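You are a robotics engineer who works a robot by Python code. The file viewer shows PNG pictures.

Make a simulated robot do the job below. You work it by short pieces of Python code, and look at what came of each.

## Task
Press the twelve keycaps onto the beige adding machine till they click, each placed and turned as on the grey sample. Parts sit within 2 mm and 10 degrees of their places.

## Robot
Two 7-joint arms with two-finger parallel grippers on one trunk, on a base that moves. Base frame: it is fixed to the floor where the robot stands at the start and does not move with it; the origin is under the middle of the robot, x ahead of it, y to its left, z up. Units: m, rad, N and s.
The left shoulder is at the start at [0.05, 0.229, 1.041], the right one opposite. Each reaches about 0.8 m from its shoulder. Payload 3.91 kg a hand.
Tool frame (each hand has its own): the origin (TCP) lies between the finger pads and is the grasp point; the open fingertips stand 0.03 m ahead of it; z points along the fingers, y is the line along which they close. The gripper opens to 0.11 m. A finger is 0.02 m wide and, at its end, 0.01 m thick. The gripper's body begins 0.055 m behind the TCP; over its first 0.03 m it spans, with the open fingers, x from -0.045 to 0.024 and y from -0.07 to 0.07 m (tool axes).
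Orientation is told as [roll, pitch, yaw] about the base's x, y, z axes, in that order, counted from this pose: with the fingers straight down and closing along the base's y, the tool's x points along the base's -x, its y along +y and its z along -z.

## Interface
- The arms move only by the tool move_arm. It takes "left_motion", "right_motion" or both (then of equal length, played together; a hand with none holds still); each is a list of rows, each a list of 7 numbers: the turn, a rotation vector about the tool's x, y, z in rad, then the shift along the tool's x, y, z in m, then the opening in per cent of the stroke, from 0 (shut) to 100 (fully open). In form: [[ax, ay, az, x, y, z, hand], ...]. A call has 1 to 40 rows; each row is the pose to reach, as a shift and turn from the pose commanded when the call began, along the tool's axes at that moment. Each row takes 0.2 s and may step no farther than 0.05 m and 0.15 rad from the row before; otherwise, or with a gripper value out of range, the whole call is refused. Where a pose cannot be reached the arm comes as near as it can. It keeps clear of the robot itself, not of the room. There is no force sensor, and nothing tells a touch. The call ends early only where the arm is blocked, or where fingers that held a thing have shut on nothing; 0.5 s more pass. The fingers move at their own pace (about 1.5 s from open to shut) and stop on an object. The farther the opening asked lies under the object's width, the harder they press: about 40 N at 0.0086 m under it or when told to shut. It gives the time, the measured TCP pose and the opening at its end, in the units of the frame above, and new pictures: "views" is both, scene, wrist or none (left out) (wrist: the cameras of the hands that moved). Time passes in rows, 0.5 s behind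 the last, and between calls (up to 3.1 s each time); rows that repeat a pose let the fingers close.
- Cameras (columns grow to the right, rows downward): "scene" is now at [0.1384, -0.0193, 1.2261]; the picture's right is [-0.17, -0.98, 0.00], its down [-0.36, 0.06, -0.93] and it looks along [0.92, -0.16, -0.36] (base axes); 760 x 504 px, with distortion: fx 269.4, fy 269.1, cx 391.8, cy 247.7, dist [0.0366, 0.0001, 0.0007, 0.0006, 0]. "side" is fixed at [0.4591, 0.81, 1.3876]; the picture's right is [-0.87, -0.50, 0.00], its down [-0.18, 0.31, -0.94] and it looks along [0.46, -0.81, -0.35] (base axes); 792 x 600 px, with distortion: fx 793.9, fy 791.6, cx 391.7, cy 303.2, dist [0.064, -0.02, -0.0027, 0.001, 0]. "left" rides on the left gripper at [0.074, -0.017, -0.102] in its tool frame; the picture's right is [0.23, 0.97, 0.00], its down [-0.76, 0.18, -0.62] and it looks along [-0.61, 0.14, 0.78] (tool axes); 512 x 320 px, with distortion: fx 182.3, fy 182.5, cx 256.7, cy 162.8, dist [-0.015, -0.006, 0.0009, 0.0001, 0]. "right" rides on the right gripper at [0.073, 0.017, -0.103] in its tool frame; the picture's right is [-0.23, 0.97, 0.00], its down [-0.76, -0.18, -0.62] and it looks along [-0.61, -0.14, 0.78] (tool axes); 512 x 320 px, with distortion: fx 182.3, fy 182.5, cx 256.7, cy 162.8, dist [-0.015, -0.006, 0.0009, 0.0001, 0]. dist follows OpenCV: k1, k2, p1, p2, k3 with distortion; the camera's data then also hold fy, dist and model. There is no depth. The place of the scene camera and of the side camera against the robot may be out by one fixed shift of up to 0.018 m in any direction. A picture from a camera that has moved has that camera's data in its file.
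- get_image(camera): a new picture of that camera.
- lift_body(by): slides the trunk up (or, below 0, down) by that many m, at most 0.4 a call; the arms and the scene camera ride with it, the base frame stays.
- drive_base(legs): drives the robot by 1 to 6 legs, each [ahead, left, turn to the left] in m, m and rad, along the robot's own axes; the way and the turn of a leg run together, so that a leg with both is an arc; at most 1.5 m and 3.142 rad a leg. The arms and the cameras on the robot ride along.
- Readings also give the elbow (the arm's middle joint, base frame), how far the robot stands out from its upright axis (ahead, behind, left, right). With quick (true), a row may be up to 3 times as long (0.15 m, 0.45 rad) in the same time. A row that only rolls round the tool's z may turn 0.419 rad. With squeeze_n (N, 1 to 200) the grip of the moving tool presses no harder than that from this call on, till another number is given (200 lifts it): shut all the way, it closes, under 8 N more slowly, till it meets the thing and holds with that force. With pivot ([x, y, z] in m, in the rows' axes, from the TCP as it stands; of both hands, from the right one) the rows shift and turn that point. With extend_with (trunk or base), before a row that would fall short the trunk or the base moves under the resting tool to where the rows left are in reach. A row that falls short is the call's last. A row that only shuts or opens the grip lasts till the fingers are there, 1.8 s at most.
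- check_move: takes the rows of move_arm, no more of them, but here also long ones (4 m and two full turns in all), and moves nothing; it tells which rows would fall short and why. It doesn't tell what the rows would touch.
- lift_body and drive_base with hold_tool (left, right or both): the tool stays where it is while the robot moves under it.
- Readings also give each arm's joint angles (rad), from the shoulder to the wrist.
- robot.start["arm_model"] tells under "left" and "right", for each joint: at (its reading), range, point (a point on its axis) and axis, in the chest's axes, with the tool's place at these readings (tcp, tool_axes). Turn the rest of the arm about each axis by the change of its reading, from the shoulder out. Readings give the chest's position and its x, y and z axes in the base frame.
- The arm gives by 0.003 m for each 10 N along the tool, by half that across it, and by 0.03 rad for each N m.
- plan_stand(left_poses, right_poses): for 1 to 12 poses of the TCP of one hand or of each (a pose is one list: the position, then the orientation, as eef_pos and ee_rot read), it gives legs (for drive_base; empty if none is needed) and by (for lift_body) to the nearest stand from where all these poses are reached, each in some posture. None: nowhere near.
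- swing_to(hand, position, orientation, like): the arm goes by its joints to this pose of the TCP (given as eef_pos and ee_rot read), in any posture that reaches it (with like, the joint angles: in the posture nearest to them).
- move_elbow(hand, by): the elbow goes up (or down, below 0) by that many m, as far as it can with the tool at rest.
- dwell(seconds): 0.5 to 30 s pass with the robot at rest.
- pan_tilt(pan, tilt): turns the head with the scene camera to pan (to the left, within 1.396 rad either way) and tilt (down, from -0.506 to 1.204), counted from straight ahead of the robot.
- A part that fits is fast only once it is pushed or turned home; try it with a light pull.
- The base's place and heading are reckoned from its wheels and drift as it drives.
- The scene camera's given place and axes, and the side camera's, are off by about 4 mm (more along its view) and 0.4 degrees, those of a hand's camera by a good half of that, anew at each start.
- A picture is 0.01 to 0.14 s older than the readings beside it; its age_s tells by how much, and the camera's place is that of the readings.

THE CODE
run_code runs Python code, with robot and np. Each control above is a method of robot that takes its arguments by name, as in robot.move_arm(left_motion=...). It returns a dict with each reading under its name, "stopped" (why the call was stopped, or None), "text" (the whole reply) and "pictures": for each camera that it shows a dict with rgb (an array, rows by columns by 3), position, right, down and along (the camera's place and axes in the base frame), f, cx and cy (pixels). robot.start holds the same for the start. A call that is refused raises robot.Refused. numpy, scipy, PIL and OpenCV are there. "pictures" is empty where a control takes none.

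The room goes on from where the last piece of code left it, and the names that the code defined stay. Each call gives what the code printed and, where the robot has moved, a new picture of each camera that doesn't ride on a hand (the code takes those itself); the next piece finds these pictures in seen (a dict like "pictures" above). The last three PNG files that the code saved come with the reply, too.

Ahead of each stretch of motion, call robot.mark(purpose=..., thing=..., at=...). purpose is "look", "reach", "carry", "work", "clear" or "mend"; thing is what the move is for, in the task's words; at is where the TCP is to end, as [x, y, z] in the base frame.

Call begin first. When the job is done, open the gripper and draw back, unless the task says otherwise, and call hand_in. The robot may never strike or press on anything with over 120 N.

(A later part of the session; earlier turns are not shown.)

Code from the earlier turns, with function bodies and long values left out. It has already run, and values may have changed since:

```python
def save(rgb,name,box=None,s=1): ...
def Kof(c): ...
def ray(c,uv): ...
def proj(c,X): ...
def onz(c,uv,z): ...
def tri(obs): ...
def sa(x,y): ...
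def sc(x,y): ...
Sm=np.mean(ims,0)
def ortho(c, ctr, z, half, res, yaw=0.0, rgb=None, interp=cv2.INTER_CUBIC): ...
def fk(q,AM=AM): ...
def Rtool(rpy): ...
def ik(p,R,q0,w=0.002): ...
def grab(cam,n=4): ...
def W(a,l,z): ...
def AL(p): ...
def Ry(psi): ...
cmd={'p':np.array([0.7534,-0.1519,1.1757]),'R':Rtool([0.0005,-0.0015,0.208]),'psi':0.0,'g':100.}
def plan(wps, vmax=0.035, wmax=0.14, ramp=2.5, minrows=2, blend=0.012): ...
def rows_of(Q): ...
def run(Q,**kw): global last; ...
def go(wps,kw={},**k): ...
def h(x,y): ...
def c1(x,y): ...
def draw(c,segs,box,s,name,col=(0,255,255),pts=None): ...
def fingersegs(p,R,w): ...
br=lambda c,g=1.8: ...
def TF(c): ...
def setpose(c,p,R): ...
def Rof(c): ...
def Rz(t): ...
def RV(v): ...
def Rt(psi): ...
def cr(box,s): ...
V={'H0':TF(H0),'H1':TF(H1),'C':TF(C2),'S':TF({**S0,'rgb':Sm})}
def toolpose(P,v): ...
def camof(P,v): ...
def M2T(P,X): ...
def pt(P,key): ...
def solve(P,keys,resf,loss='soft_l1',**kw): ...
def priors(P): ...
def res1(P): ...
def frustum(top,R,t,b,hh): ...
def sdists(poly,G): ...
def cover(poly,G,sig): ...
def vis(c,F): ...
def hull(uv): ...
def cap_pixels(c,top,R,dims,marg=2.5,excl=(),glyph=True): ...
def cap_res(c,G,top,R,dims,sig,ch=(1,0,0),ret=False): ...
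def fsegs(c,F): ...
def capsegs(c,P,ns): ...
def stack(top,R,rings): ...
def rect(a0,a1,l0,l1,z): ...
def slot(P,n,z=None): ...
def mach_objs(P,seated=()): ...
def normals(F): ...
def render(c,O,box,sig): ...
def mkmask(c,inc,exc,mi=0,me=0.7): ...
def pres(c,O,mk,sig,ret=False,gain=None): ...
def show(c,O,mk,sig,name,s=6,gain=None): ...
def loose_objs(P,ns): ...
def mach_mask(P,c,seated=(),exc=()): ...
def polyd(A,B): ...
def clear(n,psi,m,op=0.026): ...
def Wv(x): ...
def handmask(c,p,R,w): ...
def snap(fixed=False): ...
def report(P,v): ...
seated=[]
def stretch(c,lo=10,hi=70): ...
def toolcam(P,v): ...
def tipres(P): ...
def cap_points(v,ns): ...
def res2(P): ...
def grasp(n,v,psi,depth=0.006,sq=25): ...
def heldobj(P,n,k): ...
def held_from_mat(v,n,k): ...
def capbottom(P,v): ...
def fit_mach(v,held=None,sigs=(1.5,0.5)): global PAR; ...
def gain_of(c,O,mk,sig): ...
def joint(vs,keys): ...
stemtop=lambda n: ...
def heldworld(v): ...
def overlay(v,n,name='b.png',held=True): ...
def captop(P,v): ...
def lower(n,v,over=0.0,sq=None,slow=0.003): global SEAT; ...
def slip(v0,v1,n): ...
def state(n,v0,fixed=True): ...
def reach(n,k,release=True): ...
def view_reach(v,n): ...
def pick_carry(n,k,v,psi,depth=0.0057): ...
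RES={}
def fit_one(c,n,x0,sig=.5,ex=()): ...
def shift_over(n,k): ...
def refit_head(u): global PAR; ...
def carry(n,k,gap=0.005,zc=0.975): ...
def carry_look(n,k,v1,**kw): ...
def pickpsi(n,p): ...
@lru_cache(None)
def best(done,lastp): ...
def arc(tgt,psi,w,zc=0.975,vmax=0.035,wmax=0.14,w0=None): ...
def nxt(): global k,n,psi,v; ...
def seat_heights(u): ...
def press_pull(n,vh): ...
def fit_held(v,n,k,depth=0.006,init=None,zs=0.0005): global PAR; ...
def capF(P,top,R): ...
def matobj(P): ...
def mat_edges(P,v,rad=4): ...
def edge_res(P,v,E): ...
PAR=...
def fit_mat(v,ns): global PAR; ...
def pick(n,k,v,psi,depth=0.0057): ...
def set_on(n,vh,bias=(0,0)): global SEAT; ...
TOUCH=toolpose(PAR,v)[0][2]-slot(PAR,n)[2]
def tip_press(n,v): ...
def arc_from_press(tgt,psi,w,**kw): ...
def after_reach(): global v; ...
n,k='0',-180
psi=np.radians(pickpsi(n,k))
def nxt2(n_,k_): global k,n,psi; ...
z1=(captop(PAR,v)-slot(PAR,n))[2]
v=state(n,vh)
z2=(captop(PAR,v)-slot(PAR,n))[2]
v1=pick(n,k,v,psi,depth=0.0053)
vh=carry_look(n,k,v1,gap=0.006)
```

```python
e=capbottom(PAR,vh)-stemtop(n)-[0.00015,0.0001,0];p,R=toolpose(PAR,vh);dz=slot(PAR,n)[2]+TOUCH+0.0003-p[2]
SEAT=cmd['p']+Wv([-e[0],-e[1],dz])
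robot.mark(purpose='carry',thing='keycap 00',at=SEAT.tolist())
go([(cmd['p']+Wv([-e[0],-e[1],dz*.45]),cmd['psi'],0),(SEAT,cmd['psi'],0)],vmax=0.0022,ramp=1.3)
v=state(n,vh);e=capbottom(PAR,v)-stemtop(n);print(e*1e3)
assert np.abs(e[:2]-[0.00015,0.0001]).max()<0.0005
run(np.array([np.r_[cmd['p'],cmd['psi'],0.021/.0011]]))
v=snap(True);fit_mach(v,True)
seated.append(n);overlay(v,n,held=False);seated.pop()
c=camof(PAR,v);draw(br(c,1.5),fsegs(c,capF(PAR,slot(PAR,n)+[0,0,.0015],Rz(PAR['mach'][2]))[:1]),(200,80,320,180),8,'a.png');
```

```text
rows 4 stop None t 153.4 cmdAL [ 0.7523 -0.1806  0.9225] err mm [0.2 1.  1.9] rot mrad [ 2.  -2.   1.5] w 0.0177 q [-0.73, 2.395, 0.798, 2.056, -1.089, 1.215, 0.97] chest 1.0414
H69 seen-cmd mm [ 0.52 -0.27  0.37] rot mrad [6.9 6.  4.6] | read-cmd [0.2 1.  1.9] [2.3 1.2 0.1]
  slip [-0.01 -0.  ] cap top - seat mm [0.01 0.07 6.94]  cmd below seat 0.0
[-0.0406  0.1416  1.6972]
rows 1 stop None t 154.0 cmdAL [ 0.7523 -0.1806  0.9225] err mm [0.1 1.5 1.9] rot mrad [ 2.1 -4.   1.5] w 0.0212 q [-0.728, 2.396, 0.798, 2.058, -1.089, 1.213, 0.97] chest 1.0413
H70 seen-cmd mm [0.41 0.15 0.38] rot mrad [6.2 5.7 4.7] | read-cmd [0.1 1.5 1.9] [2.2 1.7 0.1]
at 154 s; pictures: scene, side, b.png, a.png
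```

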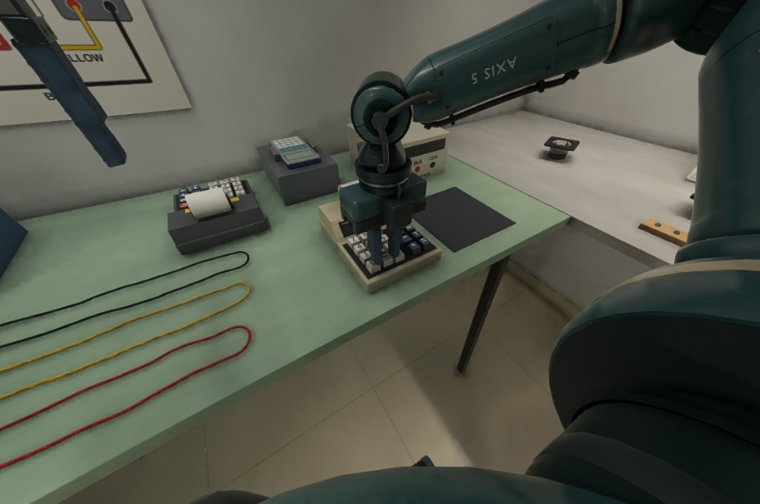

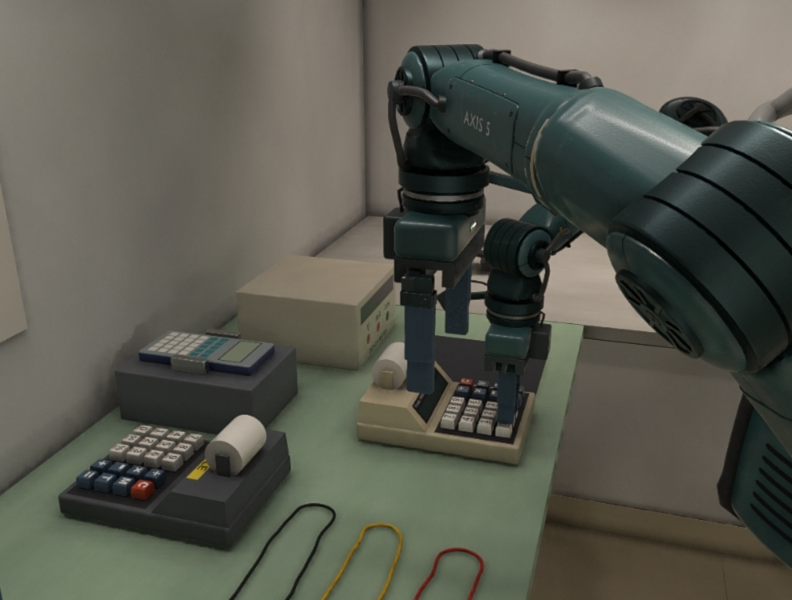

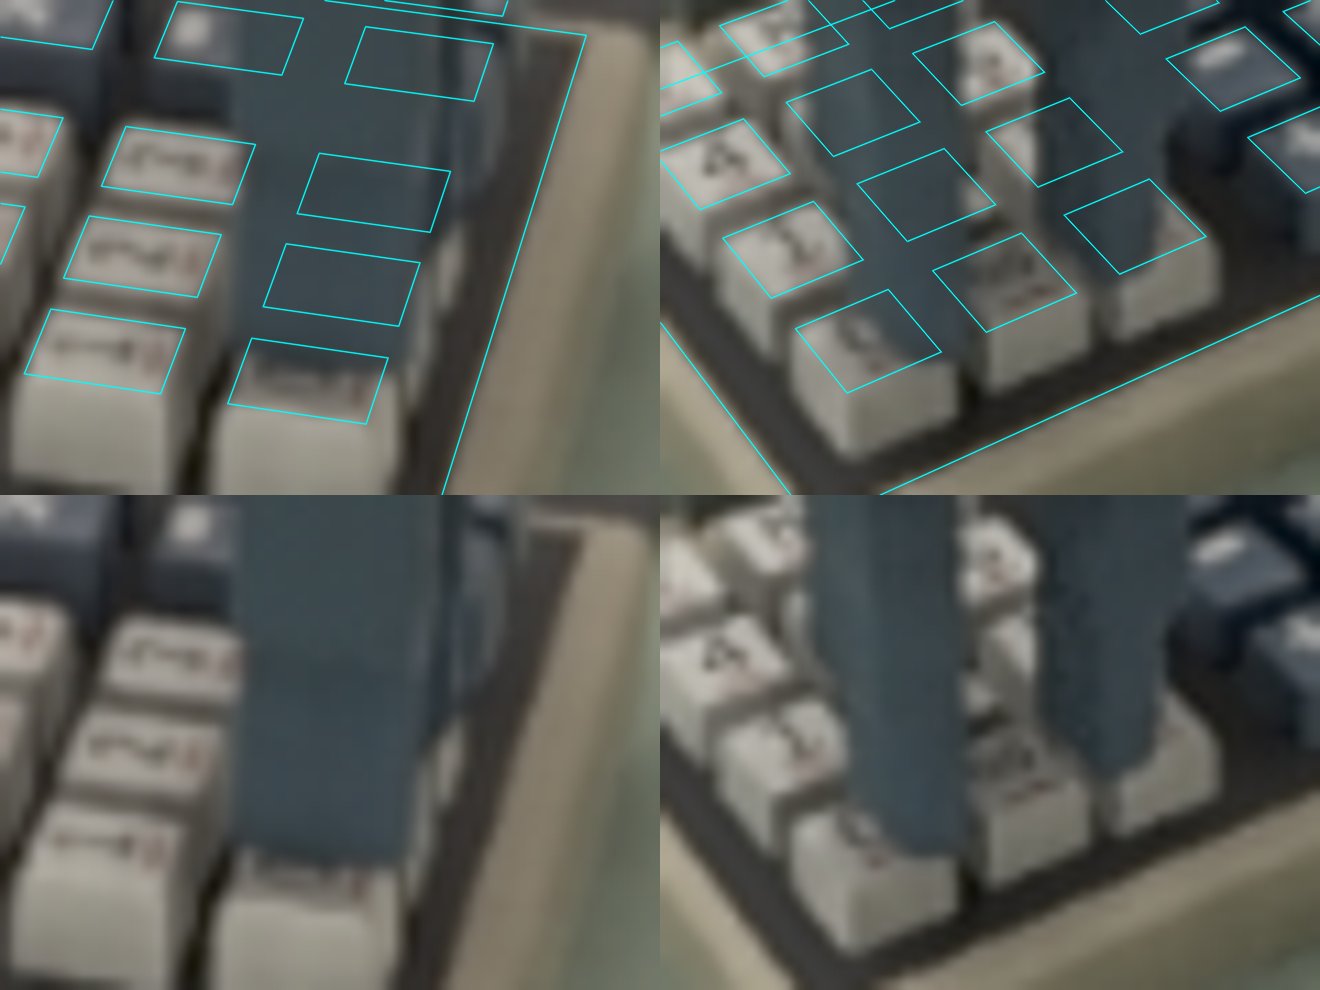

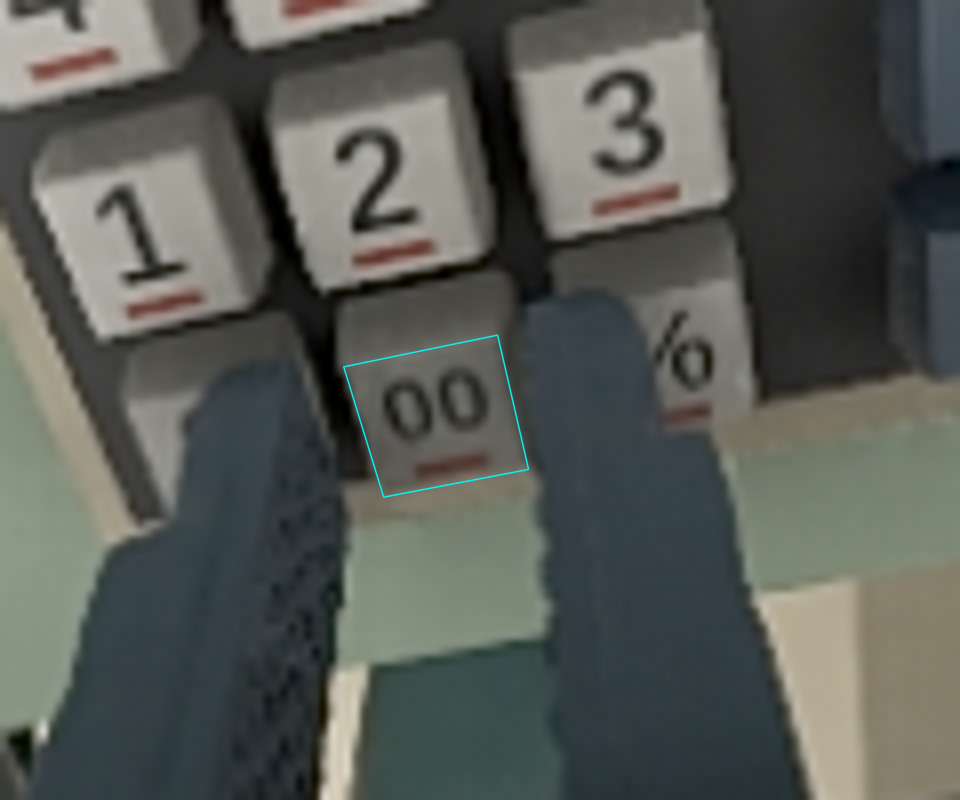

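```python
v=tip_press(n,v)
```

```text
rows 7 stop None t 156.2 cmdAL [ 0.7523 -0.1806  0.9151] err mm [-0.2  1.5  9.2] rot mrad [ 1.1 -7.   1.5] w 0.0001 q [-0.728, 2.4, 0.792, 2.058, -1.093, 1.208, 0.974] chest 1.0409
H71 seen-cmd mm [0.1  0.25 7.66] rot mrad [4.8 0.9 4.2] | read-cmd [-0.2  1.5  9.2] [0.6 2.  6.6]
tips above the level of the other keys, mm 0.27985004014075
at 156 s; pictures: scene, side
```

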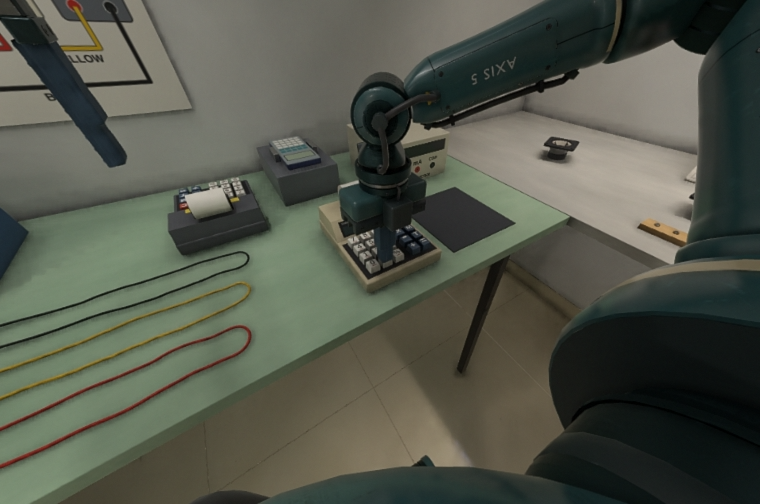

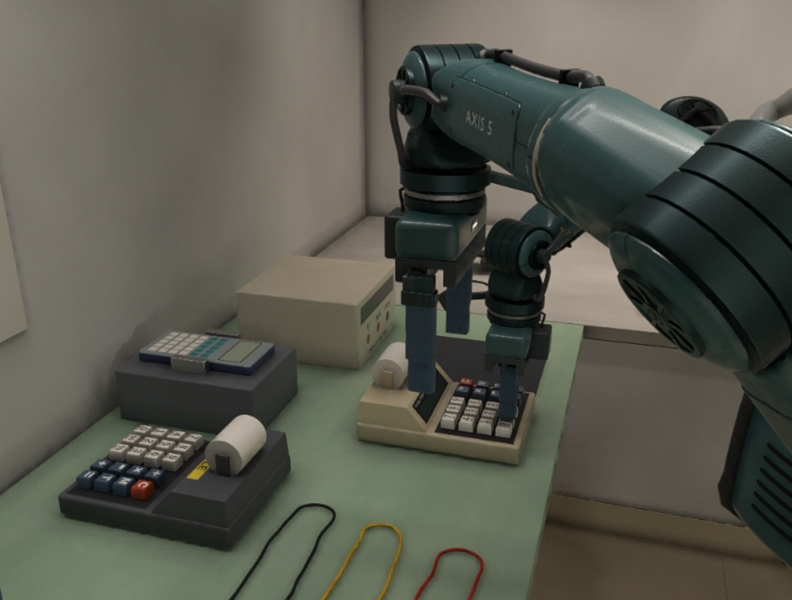

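```python
seated.append('00')
tgt=W(0.735,-0.21,1.04);p0=cmd['p'].copy();ps=cmd['psi']
robot.mark(purpose='clear',thing='beige adding machine',at=tgt.tolist())
go([(p0+[0,0,.016],ps,0,.012),(p0+[0,0,.05],ps,0.11,.02),(tgt,ps,0.11,.016)],ramp=2)
v=snap(True);fit_mach(v,False)
print(seat_heights('S'+v[1:]))
c=camof(PAR,v)
save(ortho(br(c,1.3),slot(PAR,'6')-[0.0115,0.008,0],slot(PAR,'6')[2],(0.06,0.08),0.00015,PAR['mach'][2]),'a.png')
draw(br(V['S'+v[1:]],1.3),[],(430,370,540,450),10,'b.png')
d=np.abs(V['S'+v[1:]]['rgb']/V['S'+v[1:]]['rgb'][480:560,380:500].mean()-Sm/Sm[480:560,380:500].mean()).mean(2);save(np.clip(d*600,0,255),'c.png')
```

```text
rows 10 stop None t 158.6 cmdAL [ 0.735 -0.21   1.04 ] err mm [-0.3  2.  -0.5] rot mrad [-2.9 -4.   1.5] w 0.1097 q [-0.483, 2.314, 0.869, 1.958, -0.894, 1.527, 0.843] chest 1.0409
H72 seen-cmd mm [-0.03 -0.9  -0.12] rot mrad [ 5.2 -0.9  5.1] | read-cmd [-0.3  2.  -0.5] [-0.6  3.2 -0.9]
{'3': [-0.06, 0.29], '9': [0.17, 0.25], '8': [0.14, -0.08], '1': [0.07, 0.01], '7': [0.13, -0.04], '2': [0.17, -0.24], '6': [0.11, 0.2], '4': [0.26, -0.12], '5': [0.04, -0.03], '0': [-0.02, -0.18], '%': [0.04, 0.06], '00': [0.06, -0.34]}
at 159 s; pictures: scene, side, a.png, b.png, c.png
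```

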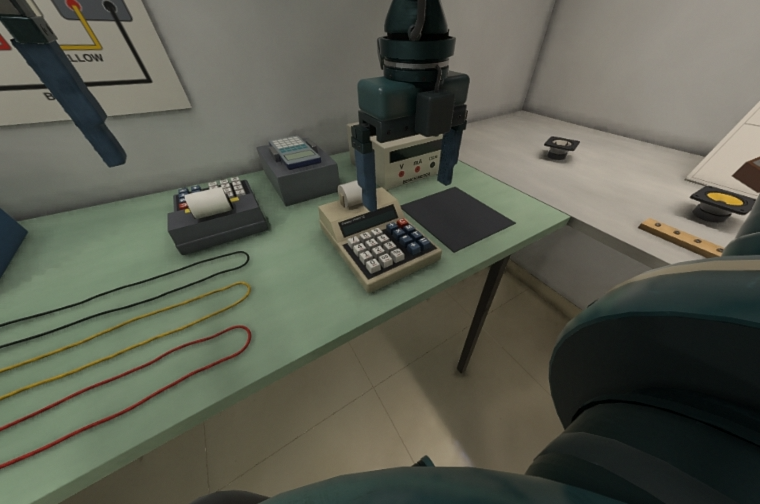

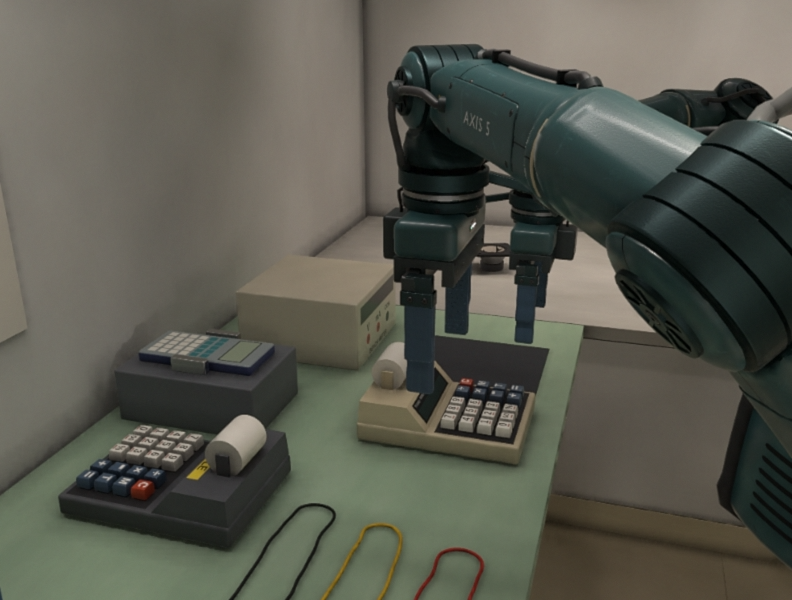

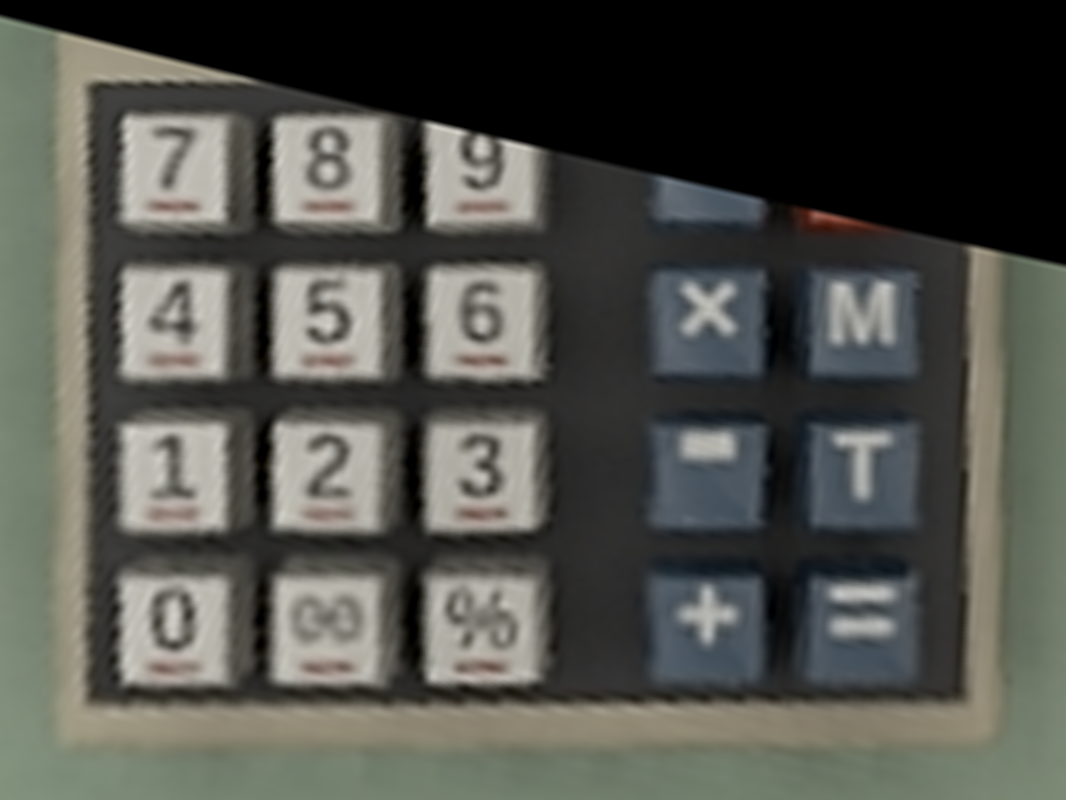

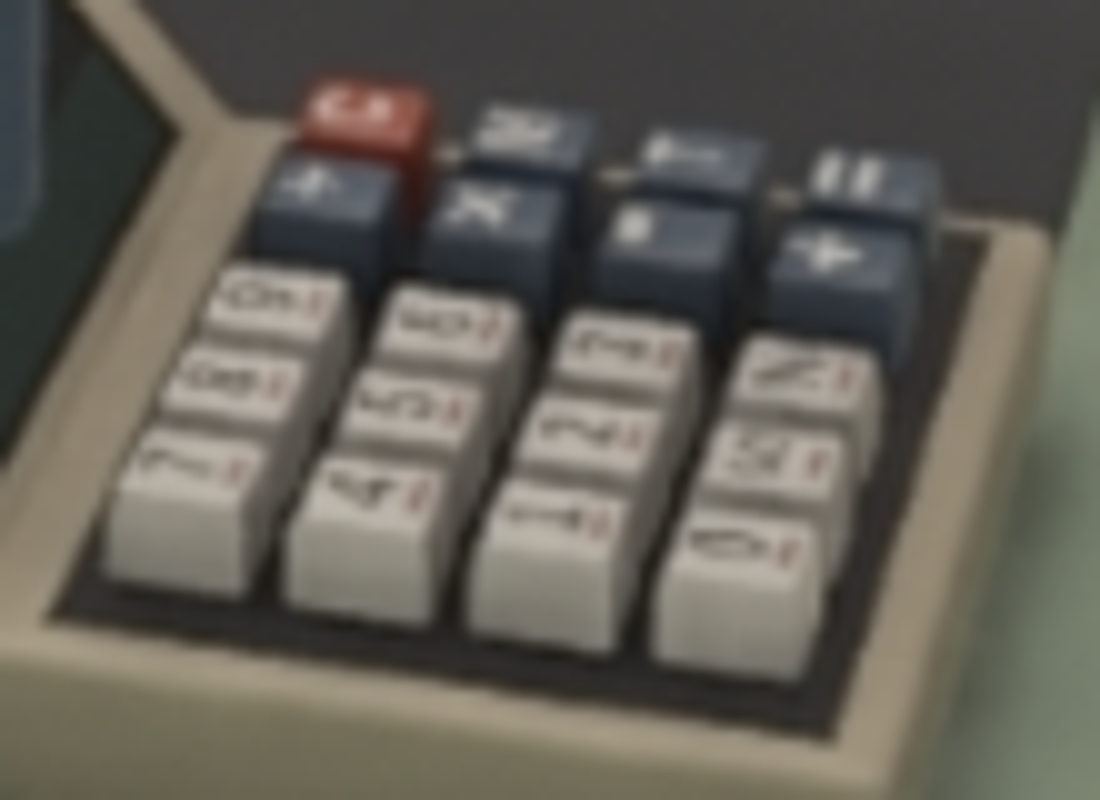

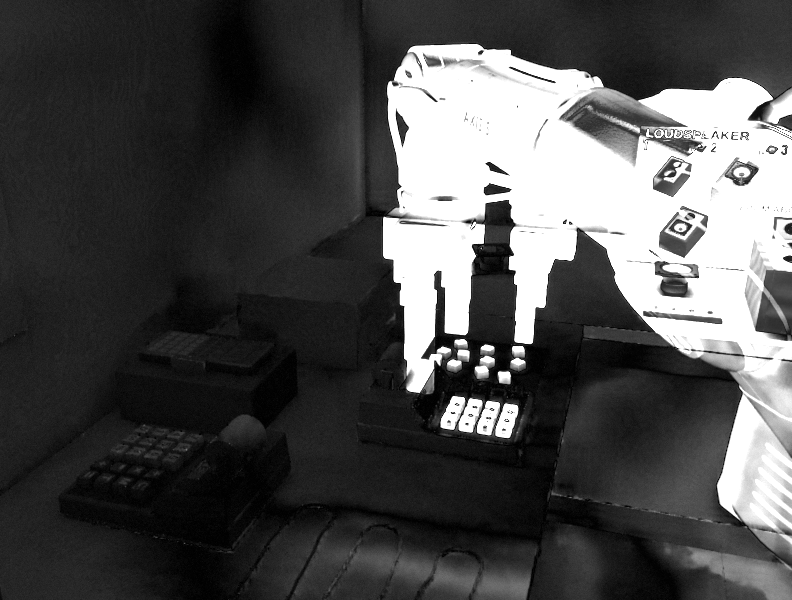

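Request:
hand_in()

```text
Handed in.
```

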